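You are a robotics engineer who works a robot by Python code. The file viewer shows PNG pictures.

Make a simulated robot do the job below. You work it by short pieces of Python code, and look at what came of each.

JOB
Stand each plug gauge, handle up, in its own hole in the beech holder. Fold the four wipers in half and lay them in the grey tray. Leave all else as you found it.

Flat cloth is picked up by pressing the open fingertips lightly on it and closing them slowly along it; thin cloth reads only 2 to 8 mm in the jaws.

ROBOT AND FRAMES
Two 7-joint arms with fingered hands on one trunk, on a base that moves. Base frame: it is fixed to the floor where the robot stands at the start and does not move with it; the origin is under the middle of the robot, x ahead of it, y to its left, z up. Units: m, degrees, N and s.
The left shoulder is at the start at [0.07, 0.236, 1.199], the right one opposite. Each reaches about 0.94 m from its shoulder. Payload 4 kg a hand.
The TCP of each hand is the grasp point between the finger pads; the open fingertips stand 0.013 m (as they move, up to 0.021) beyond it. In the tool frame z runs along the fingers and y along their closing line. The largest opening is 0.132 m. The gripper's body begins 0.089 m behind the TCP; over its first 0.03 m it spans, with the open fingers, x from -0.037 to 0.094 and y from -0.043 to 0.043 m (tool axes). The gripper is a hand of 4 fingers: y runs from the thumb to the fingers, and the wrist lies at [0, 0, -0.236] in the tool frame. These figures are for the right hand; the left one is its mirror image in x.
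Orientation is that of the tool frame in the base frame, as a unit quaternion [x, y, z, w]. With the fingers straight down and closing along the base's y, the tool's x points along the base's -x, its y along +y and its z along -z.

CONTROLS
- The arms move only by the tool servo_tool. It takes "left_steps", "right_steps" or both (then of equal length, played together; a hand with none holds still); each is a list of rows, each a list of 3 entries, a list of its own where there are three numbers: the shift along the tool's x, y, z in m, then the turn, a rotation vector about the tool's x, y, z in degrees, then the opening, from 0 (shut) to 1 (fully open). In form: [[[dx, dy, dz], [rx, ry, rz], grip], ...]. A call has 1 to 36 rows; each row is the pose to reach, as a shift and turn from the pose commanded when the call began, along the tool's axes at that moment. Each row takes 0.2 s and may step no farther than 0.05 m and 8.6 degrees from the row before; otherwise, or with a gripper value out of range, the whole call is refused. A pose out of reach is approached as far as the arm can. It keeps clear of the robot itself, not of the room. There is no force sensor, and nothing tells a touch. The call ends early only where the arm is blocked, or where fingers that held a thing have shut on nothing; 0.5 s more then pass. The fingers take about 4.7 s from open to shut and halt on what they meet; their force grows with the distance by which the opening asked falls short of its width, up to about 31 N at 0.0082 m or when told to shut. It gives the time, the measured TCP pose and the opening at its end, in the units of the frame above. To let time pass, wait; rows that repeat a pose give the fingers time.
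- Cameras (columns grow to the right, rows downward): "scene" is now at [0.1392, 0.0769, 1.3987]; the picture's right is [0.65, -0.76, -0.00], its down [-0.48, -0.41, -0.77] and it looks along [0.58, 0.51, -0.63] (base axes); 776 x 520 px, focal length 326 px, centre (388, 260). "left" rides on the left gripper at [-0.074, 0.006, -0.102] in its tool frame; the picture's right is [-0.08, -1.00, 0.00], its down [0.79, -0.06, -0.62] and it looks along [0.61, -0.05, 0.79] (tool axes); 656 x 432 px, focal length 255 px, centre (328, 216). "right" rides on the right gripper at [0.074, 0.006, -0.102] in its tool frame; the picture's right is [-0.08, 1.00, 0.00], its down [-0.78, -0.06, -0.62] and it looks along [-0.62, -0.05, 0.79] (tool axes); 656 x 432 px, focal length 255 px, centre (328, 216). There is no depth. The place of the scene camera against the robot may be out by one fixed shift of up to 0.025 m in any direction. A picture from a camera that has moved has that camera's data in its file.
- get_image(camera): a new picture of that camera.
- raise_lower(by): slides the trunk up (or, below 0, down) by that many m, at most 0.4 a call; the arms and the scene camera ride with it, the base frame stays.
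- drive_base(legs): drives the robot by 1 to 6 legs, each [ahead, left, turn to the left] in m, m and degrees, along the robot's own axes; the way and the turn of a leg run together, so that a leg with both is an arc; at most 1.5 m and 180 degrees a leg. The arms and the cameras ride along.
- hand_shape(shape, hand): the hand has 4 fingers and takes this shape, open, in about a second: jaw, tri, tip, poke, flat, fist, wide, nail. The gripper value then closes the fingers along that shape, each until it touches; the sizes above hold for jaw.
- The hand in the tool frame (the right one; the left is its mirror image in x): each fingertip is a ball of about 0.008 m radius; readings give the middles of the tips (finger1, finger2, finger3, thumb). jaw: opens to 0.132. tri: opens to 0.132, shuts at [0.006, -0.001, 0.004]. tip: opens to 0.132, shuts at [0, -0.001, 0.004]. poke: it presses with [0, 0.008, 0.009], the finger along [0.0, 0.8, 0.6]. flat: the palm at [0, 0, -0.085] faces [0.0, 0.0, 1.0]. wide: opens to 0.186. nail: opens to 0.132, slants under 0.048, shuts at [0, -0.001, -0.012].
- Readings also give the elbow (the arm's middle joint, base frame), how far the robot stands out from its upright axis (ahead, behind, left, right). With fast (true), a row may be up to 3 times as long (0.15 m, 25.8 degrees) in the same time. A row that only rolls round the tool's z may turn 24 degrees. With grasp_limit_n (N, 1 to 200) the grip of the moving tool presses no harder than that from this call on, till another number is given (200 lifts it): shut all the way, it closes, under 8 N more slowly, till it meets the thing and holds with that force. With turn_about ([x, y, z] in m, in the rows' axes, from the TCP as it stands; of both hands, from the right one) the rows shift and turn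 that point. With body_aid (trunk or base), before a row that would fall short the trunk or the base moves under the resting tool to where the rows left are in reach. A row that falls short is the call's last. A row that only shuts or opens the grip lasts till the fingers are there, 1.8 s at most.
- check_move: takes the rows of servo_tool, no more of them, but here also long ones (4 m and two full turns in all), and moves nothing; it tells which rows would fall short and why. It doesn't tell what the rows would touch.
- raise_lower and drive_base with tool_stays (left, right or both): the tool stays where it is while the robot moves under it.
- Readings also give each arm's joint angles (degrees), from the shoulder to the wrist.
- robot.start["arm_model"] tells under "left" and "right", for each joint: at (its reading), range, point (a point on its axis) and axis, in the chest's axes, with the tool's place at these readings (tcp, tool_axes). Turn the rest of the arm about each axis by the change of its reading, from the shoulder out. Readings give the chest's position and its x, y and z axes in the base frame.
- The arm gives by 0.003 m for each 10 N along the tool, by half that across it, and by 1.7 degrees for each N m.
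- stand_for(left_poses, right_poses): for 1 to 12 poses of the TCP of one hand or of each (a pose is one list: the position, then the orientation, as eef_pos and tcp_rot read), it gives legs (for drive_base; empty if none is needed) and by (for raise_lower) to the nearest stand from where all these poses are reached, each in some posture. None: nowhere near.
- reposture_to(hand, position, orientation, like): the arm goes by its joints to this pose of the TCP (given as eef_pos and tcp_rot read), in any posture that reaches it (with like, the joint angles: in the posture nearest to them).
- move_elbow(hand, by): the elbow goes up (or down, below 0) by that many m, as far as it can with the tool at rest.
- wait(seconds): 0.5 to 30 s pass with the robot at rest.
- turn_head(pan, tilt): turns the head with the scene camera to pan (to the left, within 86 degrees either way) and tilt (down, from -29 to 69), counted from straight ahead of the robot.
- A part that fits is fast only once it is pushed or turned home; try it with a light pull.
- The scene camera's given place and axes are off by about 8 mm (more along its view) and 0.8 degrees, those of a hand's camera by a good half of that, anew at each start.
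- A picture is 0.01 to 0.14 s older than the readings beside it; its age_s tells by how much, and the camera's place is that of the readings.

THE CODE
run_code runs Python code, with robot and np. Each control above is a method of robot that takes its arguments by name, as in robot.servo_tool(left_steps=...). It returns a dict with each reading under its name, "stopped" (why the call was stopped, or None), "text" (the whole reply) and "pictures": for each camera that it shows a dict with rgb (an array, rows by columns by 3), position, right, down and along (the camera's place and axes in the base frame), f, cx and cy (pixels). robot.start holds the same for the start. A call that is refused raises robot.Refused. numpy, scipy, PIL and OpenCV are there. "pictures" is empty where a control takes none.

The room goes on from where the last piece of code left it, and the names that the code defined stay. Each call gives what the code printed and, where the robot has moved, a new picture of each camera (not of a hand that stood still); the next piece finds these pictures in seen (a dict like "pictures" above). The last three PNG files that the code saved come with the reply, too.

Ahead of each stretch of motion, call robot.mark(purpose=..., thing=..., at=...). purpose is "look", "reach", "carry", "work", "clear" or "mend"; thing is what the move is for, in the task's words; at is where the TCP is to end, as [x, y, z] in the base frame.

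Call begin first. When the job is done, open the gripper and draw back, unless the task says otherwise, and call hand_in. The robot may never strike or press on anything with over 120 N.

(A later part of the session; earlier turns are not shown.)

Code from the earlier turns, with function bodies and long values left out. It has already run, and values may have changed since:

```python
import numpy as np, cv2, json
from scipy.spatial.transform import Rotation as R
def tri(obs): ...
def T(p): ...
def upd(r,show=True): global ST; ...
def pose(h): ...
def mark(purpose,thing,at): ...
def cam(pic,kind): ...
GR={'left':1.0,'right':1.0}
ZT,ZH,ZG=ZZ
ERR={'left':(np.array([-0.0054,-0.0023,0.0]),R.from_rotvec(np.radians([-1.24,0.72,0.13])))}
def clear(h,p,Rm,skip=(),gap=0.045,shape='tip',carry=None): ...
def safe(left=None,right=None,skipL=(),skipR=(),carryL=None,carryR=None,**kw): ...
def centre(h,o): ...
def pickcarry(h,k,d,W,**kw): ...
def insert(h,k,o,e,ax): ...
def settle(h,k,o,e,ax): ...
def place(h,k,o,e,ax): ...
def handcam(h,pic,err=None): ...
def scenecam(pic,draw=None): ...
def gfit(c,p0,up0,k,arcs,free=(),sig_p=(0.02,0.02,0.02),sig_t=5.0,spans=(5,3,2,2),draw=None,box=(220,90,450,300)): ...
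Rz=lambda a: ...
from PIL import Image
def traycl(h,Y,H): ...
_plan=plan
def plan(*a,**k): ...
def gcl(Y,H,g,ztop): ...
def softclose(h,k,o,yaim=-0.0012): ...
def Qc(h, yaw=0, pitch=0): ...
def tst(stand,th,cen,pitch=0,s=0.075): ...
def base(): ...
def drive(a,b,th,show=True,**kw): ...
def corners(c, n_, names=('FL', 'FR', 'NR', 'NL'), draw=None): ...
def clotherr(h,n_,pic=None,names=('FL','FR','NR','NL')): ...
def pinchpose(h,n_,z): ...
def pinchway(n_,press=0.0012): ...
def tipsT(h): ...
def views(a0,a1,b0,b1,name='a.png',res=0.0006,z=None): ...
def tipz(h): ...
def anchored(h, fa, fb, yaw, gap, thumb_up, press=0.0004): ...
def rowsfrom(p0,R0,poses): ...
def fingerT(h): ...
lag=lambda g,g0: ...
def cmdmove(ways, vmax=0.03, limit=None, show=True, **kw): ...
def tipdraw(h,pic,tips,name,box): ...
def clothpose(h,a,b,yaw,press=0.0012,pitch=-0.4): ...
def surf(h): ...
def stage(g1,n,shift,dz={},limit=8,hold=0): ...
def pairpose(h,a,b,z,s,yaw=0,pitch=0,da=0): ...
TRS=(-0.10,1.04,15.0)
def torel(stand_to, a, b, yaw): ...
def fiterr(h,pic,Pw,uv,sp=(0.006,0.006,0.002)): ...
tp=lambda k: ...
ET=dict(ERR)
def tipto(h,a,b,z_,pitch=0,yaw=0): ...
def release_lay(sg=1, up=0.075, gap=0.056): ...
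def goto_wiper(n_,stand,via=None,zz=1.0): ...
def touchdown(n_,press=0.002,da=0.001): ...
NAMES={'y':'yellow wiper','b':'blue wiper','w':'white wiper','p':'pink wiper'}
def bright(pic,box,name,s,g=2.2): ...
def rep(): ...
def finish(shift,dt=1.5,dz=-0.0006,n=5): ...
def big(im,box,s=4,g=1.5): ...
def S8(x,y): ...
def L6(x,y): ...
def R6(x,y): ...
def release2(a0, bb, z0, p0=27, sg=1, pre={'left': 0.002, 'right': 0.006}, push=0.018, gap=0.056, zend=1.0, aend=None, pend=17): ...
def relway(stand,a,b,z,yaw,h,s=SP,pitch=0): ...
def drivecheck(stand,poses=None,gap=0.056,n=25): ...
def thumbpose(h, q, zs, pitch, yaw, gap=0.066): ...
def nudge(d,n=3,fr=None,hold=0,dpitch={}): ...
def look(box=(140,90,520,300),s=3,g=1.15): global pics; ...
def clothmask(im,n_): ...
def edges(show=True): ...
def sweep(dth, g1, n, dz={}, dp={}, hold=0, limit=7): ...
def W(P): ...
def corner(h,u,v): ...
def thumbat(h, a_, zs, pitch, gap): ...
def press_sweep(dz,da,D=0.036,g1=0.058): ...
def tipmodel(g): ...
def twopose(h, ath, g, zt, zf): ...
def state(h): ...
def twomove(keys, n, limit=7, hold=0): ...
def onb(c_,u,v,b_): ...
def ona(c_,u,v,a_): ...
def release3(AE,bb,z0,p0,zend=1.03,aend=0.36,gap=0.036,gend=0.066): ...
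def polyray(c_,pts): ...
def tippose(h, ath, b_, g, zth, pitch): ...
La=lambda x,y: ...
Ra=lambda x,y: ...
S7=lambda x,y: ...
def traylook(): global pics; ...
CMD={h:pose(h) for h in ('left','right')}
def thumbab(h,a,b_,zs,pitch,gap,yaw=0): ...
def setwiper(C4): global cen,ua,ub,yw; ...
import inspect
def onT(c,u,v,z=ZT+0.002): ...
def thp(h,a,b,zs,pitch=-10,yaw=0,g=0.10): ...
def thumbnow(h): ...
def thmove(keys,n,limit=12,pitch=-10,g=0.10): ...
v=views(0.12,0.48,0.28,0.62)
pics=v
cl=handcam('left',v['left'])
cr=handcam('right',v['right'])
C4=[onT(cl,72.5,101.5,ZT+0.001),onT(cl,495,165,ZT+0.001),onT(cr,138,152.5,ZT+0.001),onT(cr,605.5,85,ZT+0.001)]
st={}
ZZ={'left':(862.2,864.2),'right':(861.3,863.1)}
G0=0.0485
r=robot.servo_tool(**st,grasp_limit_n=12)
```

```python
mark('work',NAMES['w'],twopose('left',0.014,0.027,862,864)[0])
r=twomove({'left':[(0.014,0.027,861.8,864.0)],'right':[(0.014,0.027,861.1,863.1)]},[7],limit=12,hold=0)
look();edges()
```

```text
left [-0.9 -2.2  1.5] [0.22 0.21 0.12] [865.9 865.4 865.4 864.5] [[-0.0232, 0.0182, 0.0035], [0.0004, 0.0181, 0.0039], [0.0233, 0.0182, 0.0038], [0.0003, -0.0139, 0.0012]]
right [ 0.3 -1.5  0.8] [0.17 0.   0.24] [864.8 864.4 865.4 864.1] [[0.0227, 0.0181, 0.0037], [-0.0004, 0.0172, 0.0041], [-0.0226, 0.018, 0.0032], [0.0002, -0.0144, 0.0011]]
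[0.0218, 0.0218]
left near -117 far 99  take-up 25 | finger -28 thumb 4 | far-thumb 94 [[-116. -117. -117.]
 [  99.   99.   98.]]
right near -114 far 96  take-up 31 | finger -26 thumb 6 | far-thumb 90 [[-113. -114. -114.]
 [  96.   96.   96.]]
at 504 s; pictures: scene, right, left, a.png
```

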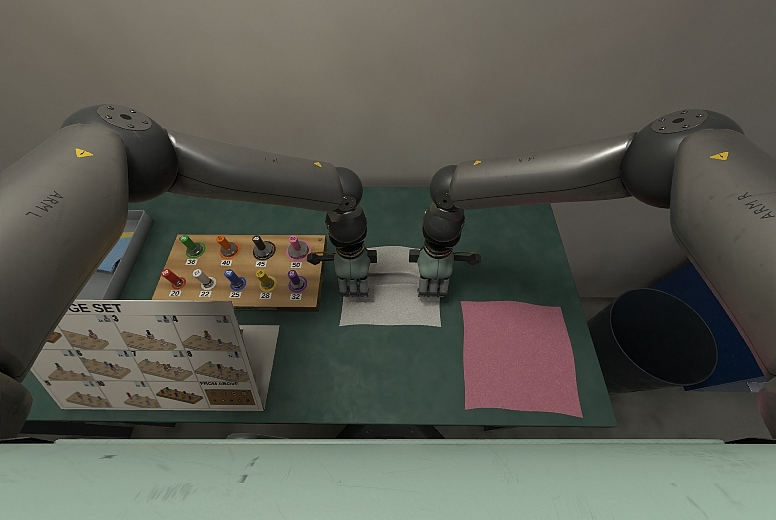

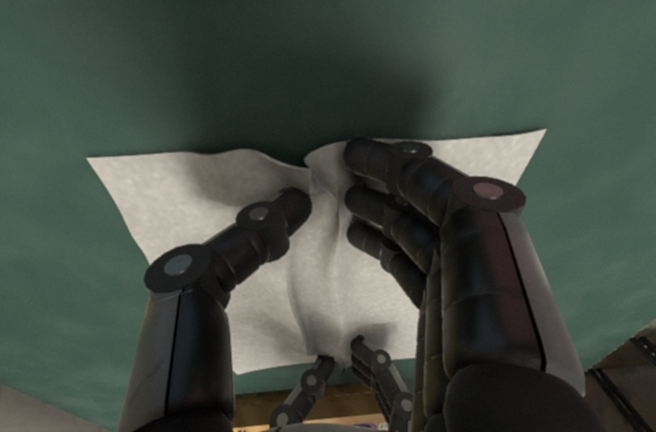

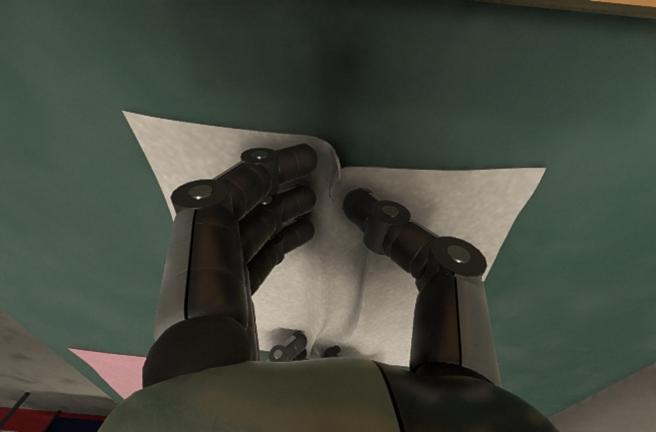

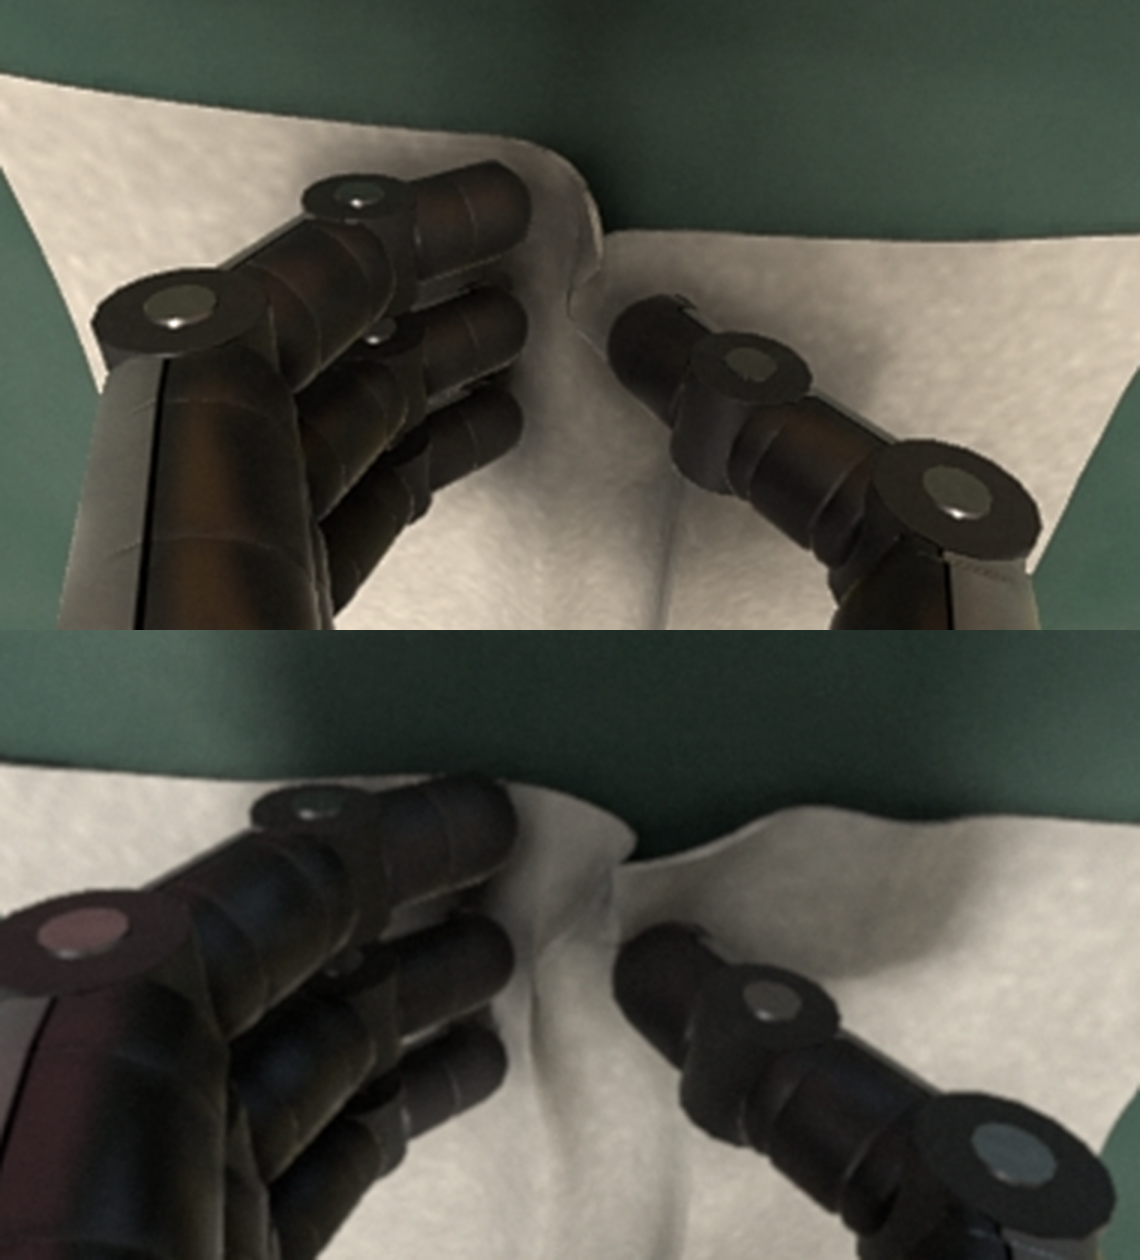

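```python
mark('work',NAMES['w'],twopose('left',0.002,0.012,862,864)[0])
r=twomove({'left':[(0.002,0.012,861.8,864.0)],'right':[(0.003,0.012,861.2,863.1)]},[5],limit=12,hold=0)
look((240,110,420,260),5,1.5);edges()
```

```text
left [ 0.5 -1.9  1.2] [ 0.2  -0.33 -0.06] [866.1 865.5 865.1 865. ] [[-0.0227, 0.0104, 0.0026], [-0.0004, 0.0116, 0.0032], [0.0234, 0.0103, 0.0034], [0.0, -0.0082, 0.0001]]
right [-0.2 -0.9  0.4] [0.25 0.02 0.15] [865.  864.4 864.8 864.2] [[0.0226, 0.01, 0.0027], [-0.0001, 0.012, 0.0036], [-0.0231, 0.0105, 0.0032], [0.0003, -0.0065, 0.0004]]
[0.0114, 0.0112]
left near -117 far 87  take-up 37 | finger -25 thumb -5 | far-thumb 91 [[-116. -117. -117.]
 [  87.   87.   86.]]
right near -108 far 89  take-up 44 | finger -25 thumb -6 | far-thumb 95 [[-107. -108. -108.]
 [  89.   89.   89.]]
at 506 s; pictures: scene, right, left, a.png
```

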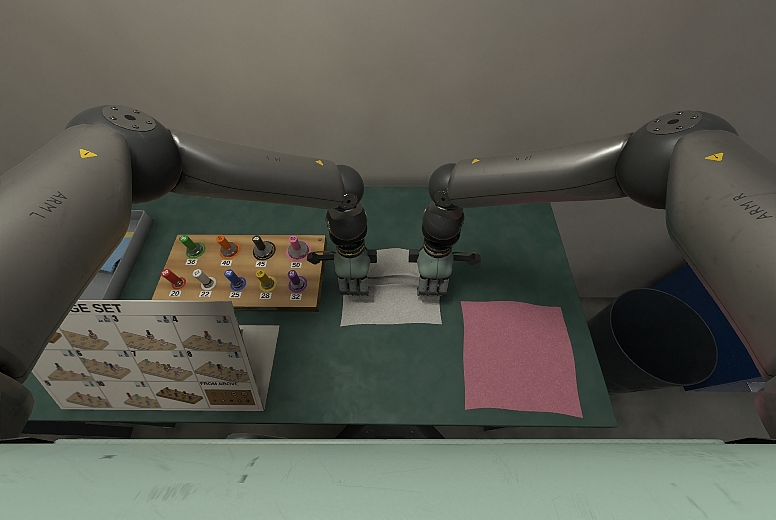

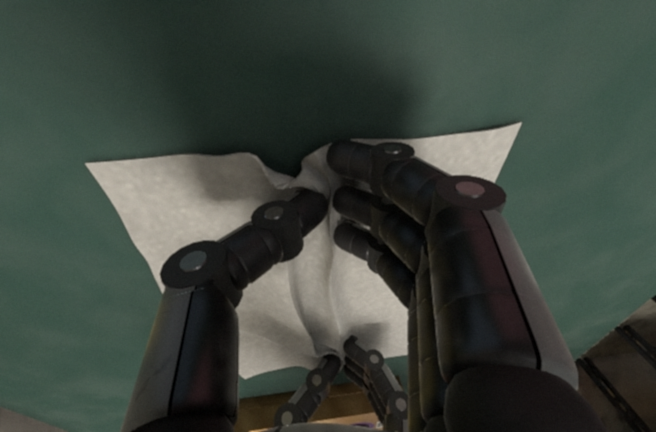

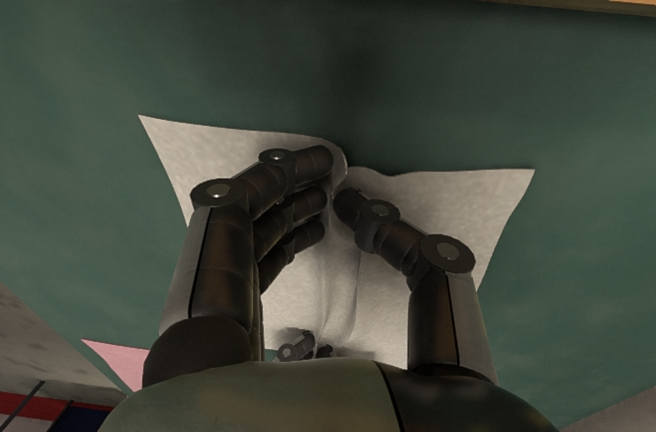

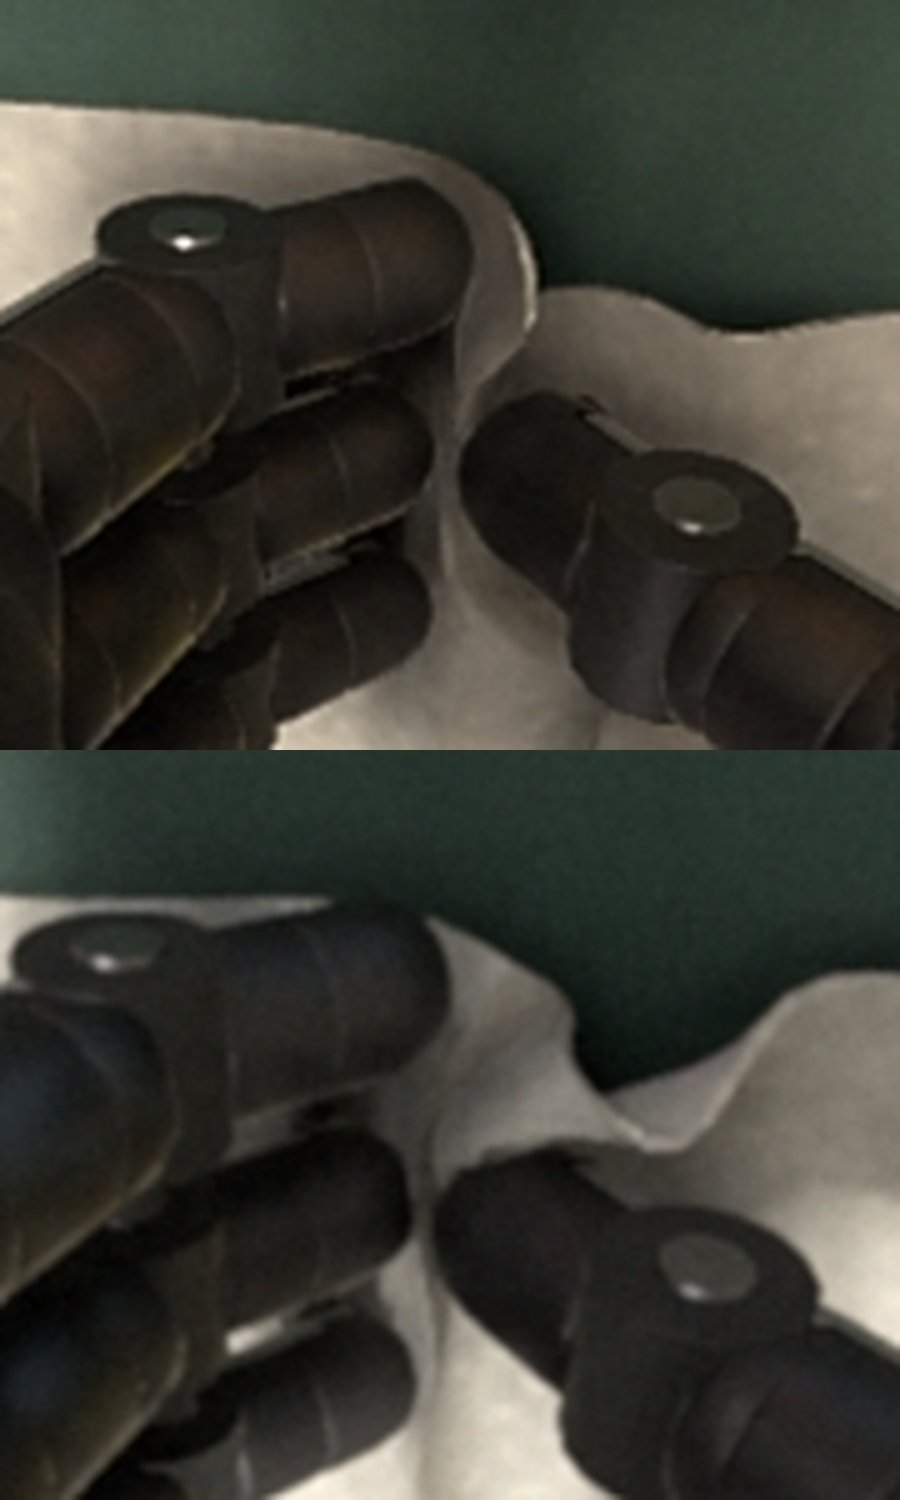

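```python
st={}
for h in ('left','right'):
    p0,R0=CMD[h];P=[(p0,R0,0.0),(p0+[0,0,0.0003],R0,0.0),(p0+[0,0,0.0008],R0,0.0)]+[(p0+[0,0,d],R0,0.0) for d in (0.0018,0.003,0.0045,0.0065,0.009)]
    st[h+'_steps']=rowsfrom(p0,R0,P);CMD[h]=P[-1][:2];GR[h]=0.0
mark('work',NAMES['w'],CMD['left'][0])
r=robot.servo_tool(**st,grasp_limit_n=7);upd(r,False);print(r['stopped']);rep();print([ST[h+'_finger_gap'] for h in ('left','right')])
if r['stopped']:
    for h in CMD: CMD[h]=pose(h)
look((240,110,420,260),5,1.5);edges()
```

```text
None
left [-0.2 -2.3 -0.2] [ 0.38 -0.18  0.01] [871.8 871.1 871.9 871.2] [[-0.0229, 0.0071, 0.0043], [-0.0006, 0.0117, 0.0053], [0.0231, 0.008, 0.004], [0.0005, -0.0071, 0.0016]]
right [-0.3 -1.2 -0.3] [0.25 0.02 0.15] [872.2 871.1 872.2 870.2] [[0.0233, 0.0073, 0.0036], [0.0001, 0.0124, 0.0053], [-0.0224, 0.007, 0.0038], [0.0001, -0.0057, 0.0028]]
[0.0053, 0.0022]
left near -113 far 81  take-up 46 | finger -26 thumb -7 | far-thumb 88 [[-113. -113. -114.]
 [  82.   81.   81.]]
right near -105 far 89  take-up 47 | finger -25 thumb -7 | far-thumb 96 [[-105. -105. -106.]
 [  89.   89.   89.]]
at 508 s; pictures: scene, right, left, a.png
```

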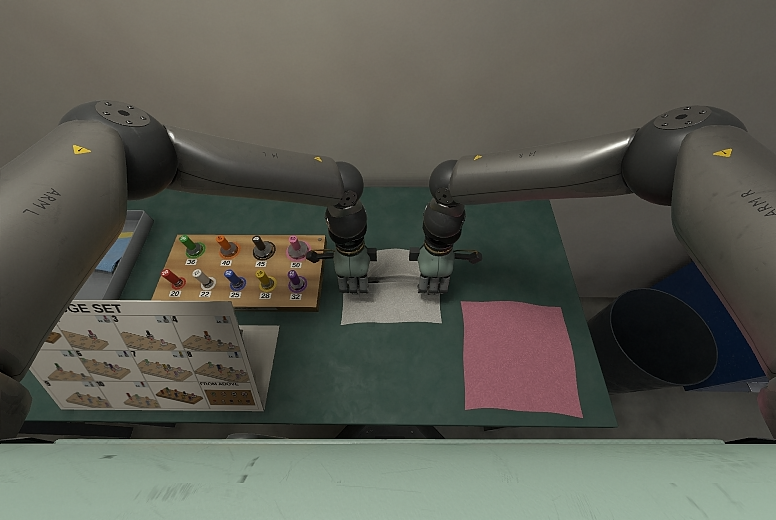

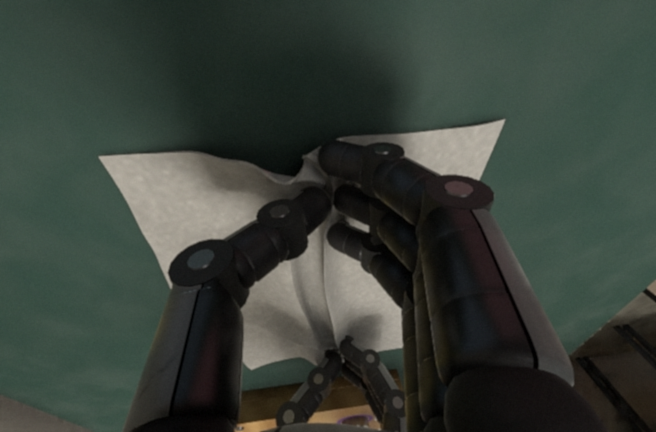

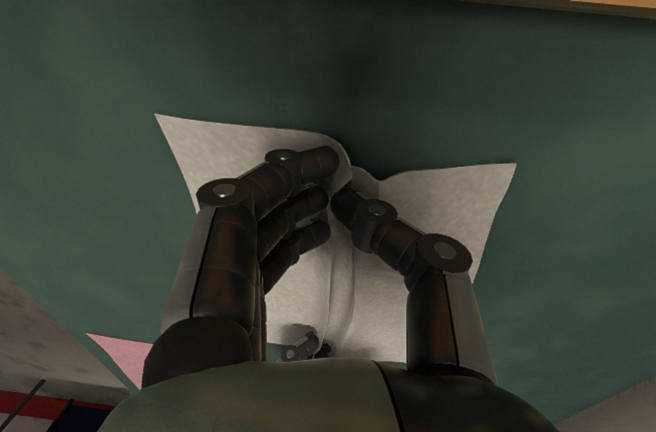

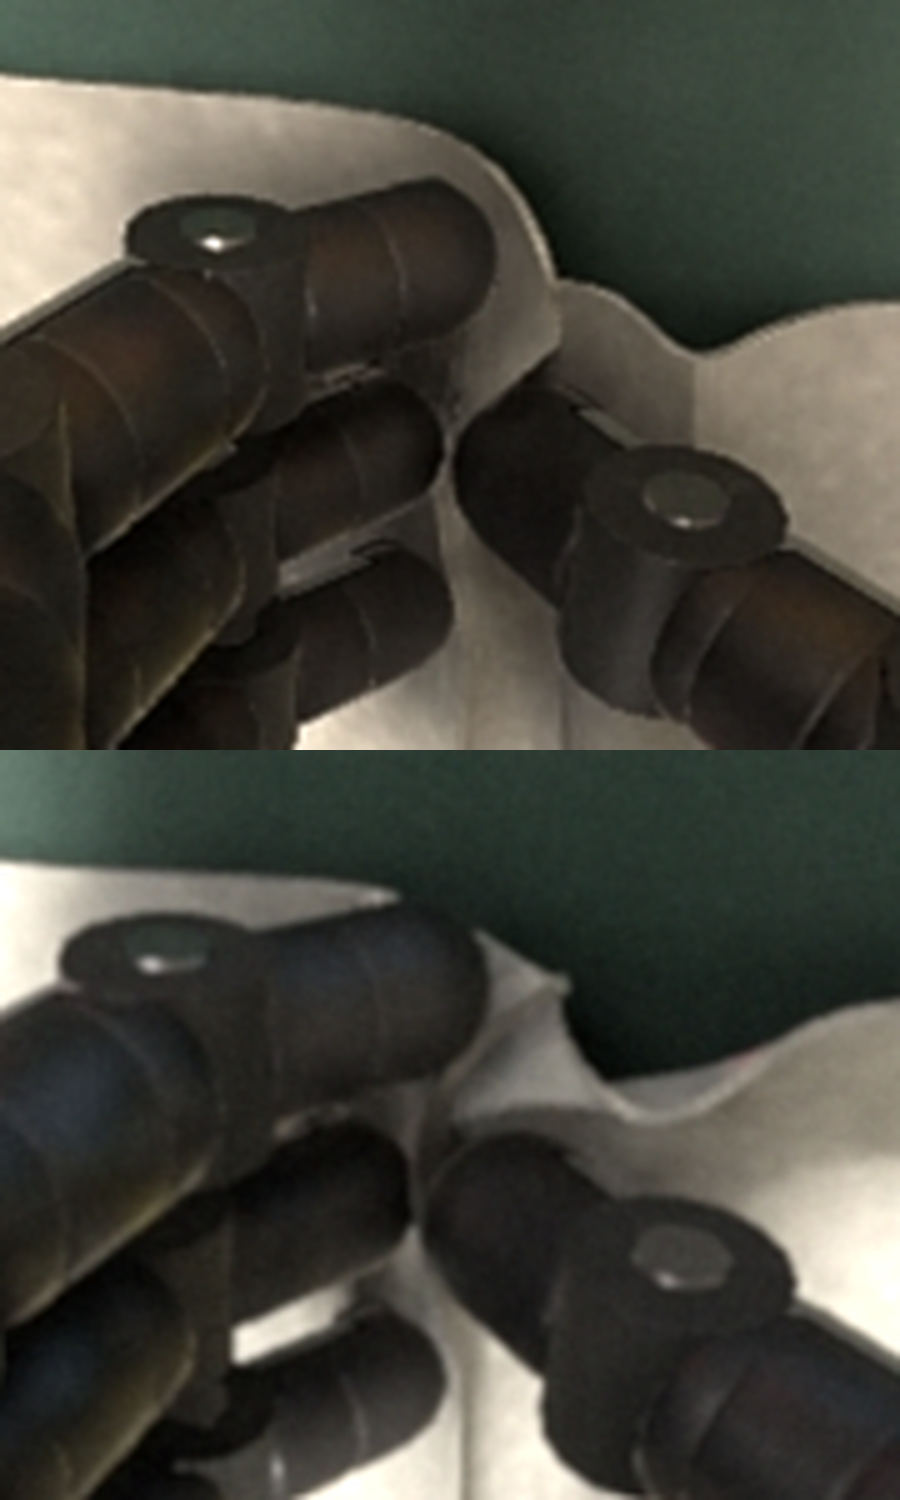

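```python
st={}
dz=np.cumsum([0.002,0.003,0.004,0.004,0.005,0.005,0.006,0.006,0.007,0.008,0.008,0.009,0.009,0.01,0.01,0.01,0.01,0.008,0.005])
print(dz[-1])
for h in ('left','right'):
    p0,R0=CMD[h];P=[(p0+[0,0,d],R0,0.0) for d in dz]
    st[h+'_steps']=rowsfrom(p0,R0,P);CMD[h]=P[-1][:2]
mark('carry',NAMES['w'],CMD['left'][0])
r=robot.servo_tool(**st,grasp_limit_n=7);upd(r,False);print(r['stopped']);rep();print([ST[h+'_finger_gap'] for h in ('left','right')])
if r['stopped']:
    for h in CMD: CMD[h]=pose(h)
look((230,60,430,260),4,1.3)
sc=robot.get_image(camera='scene')['pictures']['scene'];Image.fromarray(big(sc['rgb'],(320,225,470,300),9,1.5)).save('b.png')
```

```text
0.12899999999999998
None
left [-0.1 -2.3  0.5] [ 0.22 -0.17  0.11] [1001.4 1000.8 1001.6 1000.9] [[-0.0229, 0.0071, 0.0043], [-0.0006, 0.0117, 0.0053], [0.0231, 0.008, 0.004], [0.0005, -0.0071, 0.0016]]
right [ 0.1 -1.5  0.2] [0.42 0.01 0.14] [1001.5 1000.1 1001.1  999.7] [[0.0234, 0.0069, 0.0037], [-0.0002, 0.0122, 0.0057], [-0.0232, 0.006, 0.0043], [0.0001, -0.0057, 0.0028]]
[0.005, 0.0013]
at 513 s; pictures: scene, right, left, a.png, b.png
```

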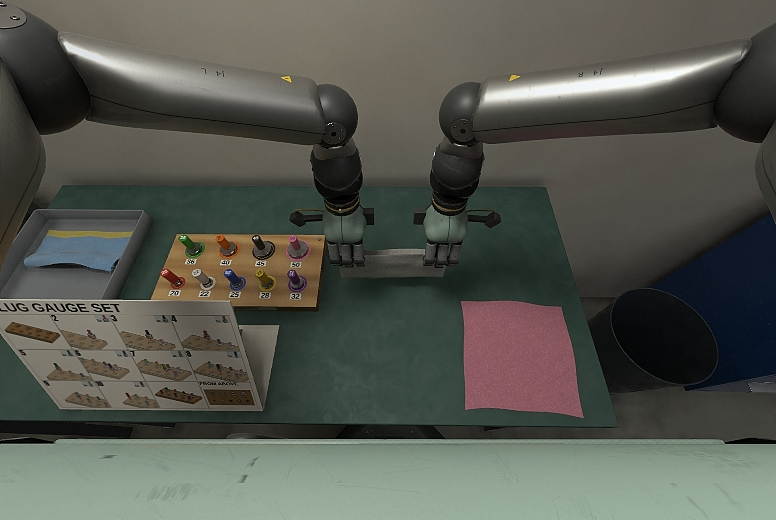

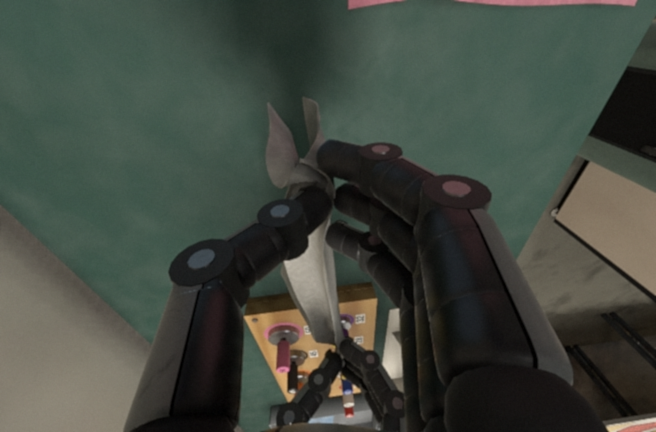

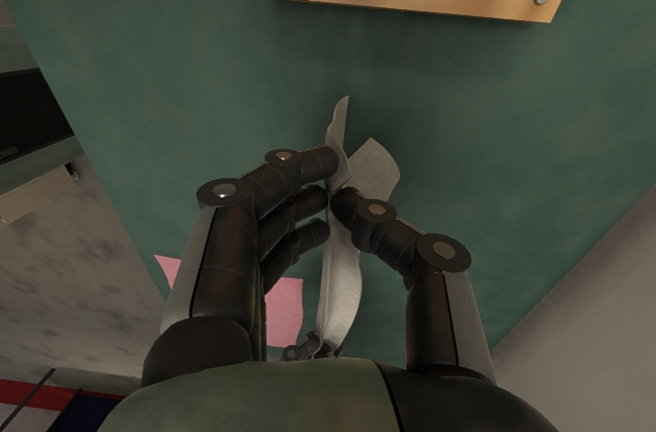

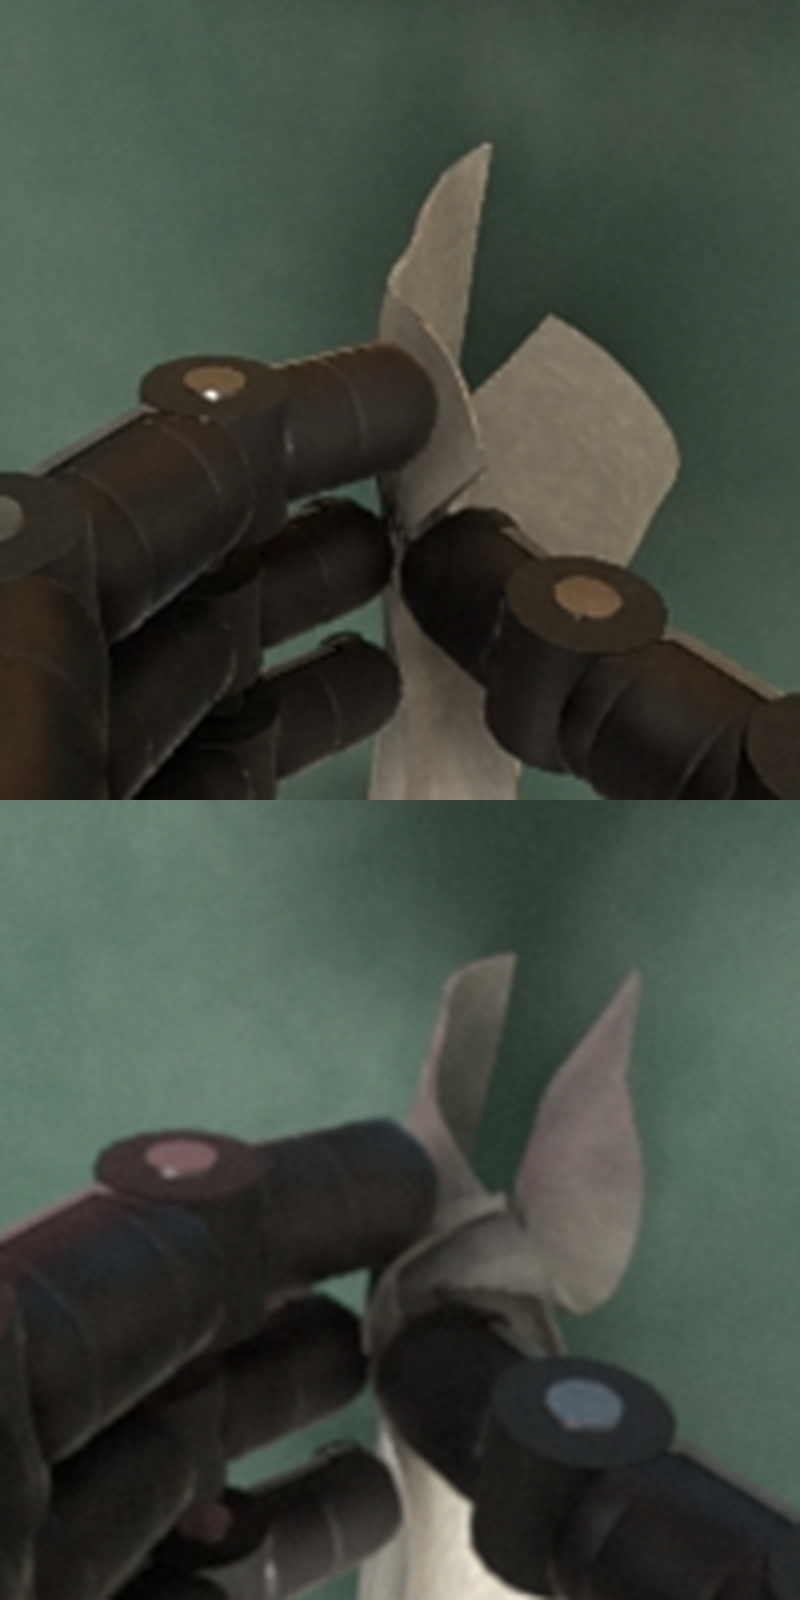

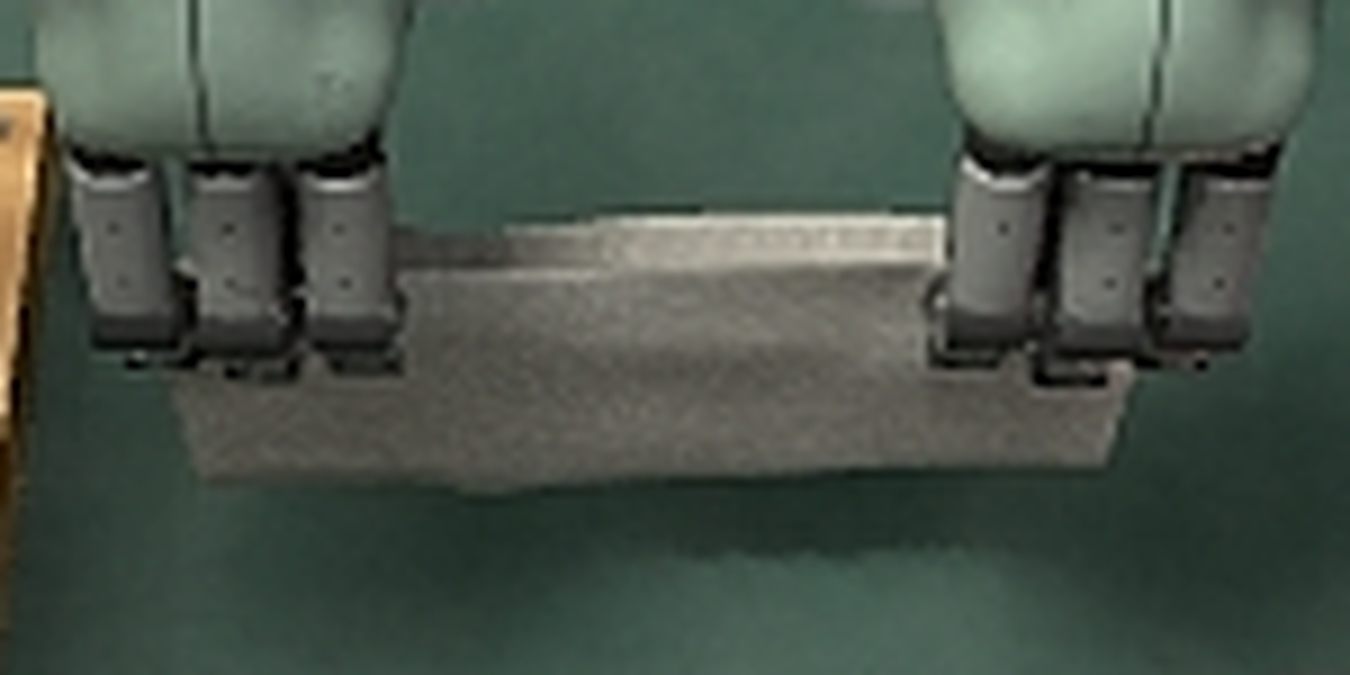

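```python
cs=cam(sc,'scene');cl=handcam('left',pics['left']);cr=handcam('right',pics['right'])
P,e=tri([(cs,320+203/9,225+480/9),(cl,230+490/4,60+143/4)]);print('NL',T(P).round(3),e)
P,e=tri([(cs,320+1103/9,225+467/9),(cr,656-(230+515/4),60+(953-800)/4)]);print('NR',T(P).round(3),e)
for z_ in (0.875,0.885,0.895,0.905): print(z_,'FL',onT(cl,230+552/4,60+315/4,z_),'FR',onT(cr,656-(230+637/4),60+(968-800)/4,z_))
print('edge',[ona(cs,320+x/9,225+y/9,0.315) for x,y in ((203,480),(490,492),(780,475),(1103,467))])
print(fingerT('left'),fingerT('right'))
print(ET,TRS)
```

```text
NL [0.315 0.58  0.895] [array([ 0., -0.]), array([-0. , -0.1])]
NR [0.32  0.342 0.9  ] [array([-0.8, -0.7]), array([ 1.8, -3.1])]
0.875 FL [0.3358 0.5387 0.875 ] FR [0.349  0.3499 0.875 ]
0.885 FL [0.3349 0.5423 0.885 ] FR [0.3475 0.3475 0.885 ]
0.895 FL [0.334  0.5459 0.895 ] FR [0.3461 0.3452 0.895 ]
0.905 FL [0.3331 0.5495 0.905 ] FR [0.3447 0.3429 0.905 ]
edge [array([0.315 , 0.5804, 0.8948]), array([0.315 , 0.5036, 0.8888]), array([0.315 , 0.4258, 0.9002]), array([0.315 , 0.3408, 0.9063])]
[[0.3044 0.5731 1.0096]
 [0.2998 0.5508 1.009 ]
 [0.3036 0.5271 1.0098]
 [0.3188 0.5497 1.0108]] [[0.3055 0.3435 1.0084]
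 [0.3    0.3671 1.007 ]
 [0.3063 0.3901 1.008 ]
 [0.3181 0.3668 1.0083]]
{'left': (array([ 0.0014, -0.006 , -0.0022]), Rotation.from_matrix(array([[ 0.9997,  0.0051,  0.0229],
                            [-0.0054,  0.9999,  0.0118],
                            [-0.0229, -0.0119,  0.9997]]))), 'right': (array([ 0.0004,  0.0095, -0.0016]), Rotation.from_matrix(array([[ 1.    , -0.006 ,  0.0023],
                            [ 0.006 ,  0.9998,  0.017 ],
                            [-0.0024, -0.017 ,  0.9999]])))} (-0.1, 1.04, 15.0)
at 513 s; pictures: none, as the robot has not moved
```

```python
A=big(pics['left']['rgb'],(290,80,420,370),4,1.6);Bq=big(pics['right']['rgb'][:,::-1],(290,80,420,370),4,1.3)
Image.fromarray(np.hstack([A,Bq])).save('a.png')
Image.fromarray(big(pics['left']['rgb'],(320,120,410,220),11,1.9)).save('b.png')
for z_ in (0.93,0.95,0.97): print(z_,'bulge',onT(cl,230+680/4,60+460/4,z_),'under thumb',onT(cl,230+635/4,60+560/4,z_))
```

```text
0.93 bulge [0.3623 0.5311 0.93  ] under thumb [0.3586 0.5054 0.93  ]
0.95 bulge [0.3572 0.541  0.95  ] under thumb [0.3539 0.518  0.95  ]
0.97 bulge [0.3521 0.551  0.97  ] under thumb [0.3492 0.5306 0.97  ]
at 513 s; pictures: a.png, b.png
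```

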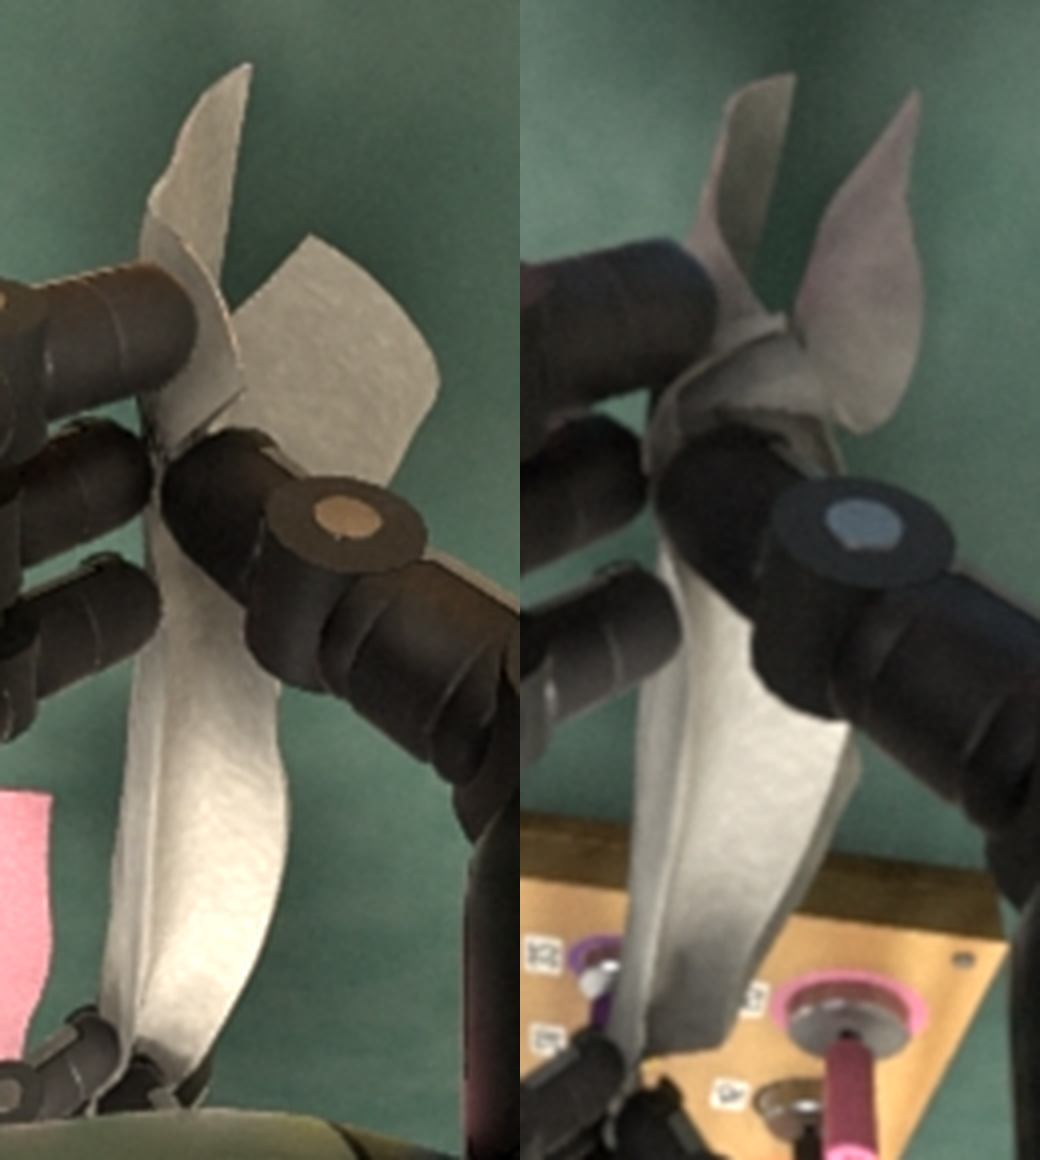

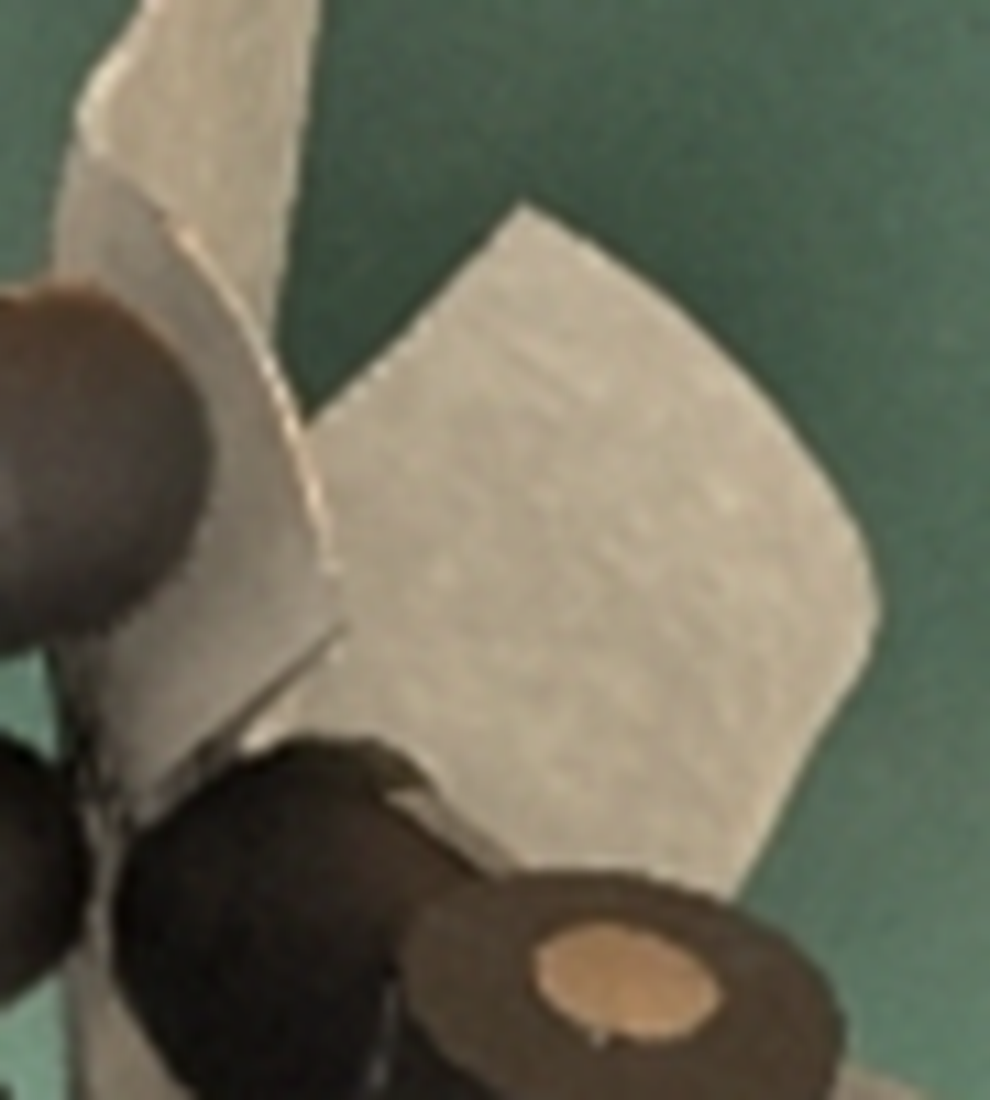

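```python
a1,b1,y1=torel(TRS,0.385,1.284,0);print(a1,b1,y1)
ways={}
for h in ('left','right'):
    w1=pairpose(h,0.305,0.475,1.085,0.0915,-4);w2=pairpose(h,a1,b1,1.112,0.092,y1)
    ways[h]=[(w1[0],w1[1],0.0),(w2[0],w2[1],0.0)]
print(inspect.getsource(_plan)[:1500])
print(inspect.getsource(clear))
print(safe(vmax=0.016,**ways))
drivecheck(TRS,{h:ways[h][-1][:2] for h in ways},gap=0.0)
```

```text
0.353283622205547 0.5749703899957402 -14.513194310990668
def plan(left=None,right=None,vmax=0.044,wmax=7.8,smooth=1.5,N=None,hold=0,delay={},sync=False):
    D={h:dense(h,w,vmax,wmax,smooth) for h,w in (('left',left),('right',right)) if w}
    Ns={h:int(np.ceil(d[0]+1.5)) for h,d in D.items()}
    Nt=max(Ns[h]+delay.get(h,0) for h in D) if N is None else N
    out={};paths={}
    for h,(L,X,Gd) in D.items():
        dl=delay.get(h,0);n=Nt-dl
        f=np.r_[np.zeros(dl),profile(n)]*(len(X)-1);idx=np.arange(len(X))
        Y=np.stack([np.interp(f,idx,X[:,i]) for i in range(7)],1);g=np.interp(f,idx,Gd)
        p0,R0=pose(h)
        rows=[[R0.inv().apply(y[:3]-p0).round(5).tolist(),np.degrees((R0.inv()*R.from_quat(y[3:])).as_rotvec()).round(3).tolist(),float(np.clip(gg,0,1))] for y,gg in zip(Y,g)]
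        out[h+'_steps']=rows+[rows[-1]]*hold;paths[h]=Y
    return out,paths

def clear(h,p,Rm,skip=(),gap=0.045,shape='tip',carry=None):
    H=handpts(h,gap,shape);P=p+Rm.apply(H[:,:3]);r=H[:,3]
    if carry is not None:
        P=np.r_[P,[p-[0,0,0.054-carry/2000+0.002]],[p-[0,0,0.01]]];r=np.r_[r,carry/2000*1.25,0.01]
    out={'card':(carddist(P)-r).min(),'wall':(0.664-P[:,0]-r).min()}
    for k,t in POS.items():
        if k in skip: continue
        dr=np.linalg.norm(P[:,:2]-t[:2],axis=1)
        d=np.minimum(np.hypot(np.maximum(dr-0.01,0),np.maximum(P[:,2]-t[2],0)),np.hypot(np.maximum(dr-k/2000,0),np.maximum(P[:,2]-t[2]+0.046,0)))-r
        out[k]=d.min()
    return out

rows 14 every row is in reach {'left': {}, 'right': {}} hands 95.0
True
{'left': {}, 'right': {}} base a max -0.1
at 514 s; pictures: scene
```

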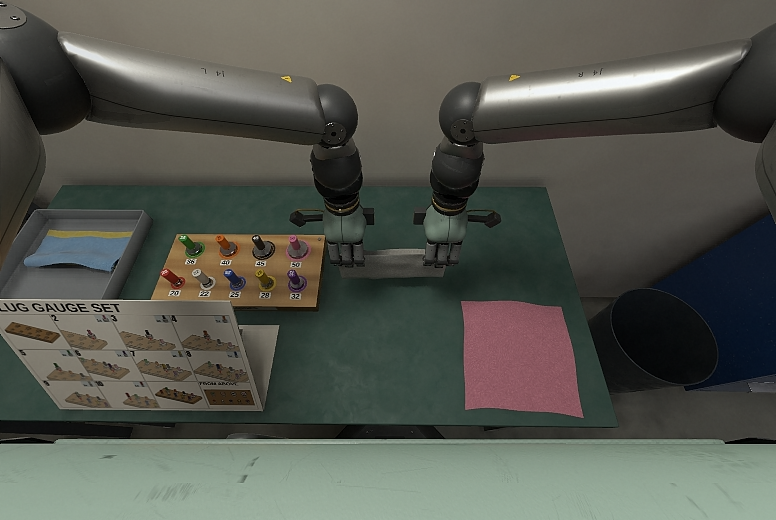

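```python
mark('carry',NAMES['w'],np.array([0.385,1.374,1.112]))
r=cmdmove(ways,vmax=0.016,limit=7,show=False);print(r['stopped'],[ST[h+'_finger_gap'] for h in ('left','right')])
look((230,60,430,260),3,1.3)
ok=all(clothmask(pics[h]['rgb'],'w')[230:330,300:370].mean()>0.15 for h in pics);print([clothmask(pics[h]['rgb'],'w')[230:330,300:370].mean() for h in pics])
if ok and r['stopped'] is None:
    r=drive(*TRS);CMD={h:pose(h) for h in ('left','right')};EWN=dict(ERR);ERR.update(ET);OFF={h:np.zeros(3) for h in CMD}
    traylook();print(fingerT('left'),fingerT('right'))
```

```text
None [0.0042, 0.0013]
[np.float64(0.5738571428571428), np.float64(0.6474285714285715)]
t 522.3 stopped None base [-0.0955  1.0455] 15.39 chest z 1.4479
  left [0.3894 1.3775 1.1115] yaw,tilts [-90.2  -1.    1.3] gap 0.0042 elbow [0.157 1.522 1.515] [105.2, 32.3, -116.8, 96.5, -70.4, 8.8, -42.3]
  right [0.3862 1.1856 1.1127] yaw,tilts [89.9  0.6  0.4] gap 0.0013 elbow [0.367 0.907 1.507] [101.4, 7.5, -109.0, 91.9, -71.6, 11.1, 9.5]
[[0.3864 1.3951 1.106 ]
 [0.379  1.3723 1.1041]
 [0.3825 1.3486 1.1051]
 [0.3979 1.3715 1.1078]] [[0.3798 1.1717 1.1077]
 [0.3744 1.1952 1.1055]
 [0.3805 1.2182 1.1066]
 [0.3923 1.195  1.1082]]
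at 522 s; pictures: scene, right, left, a.png, b.png
```

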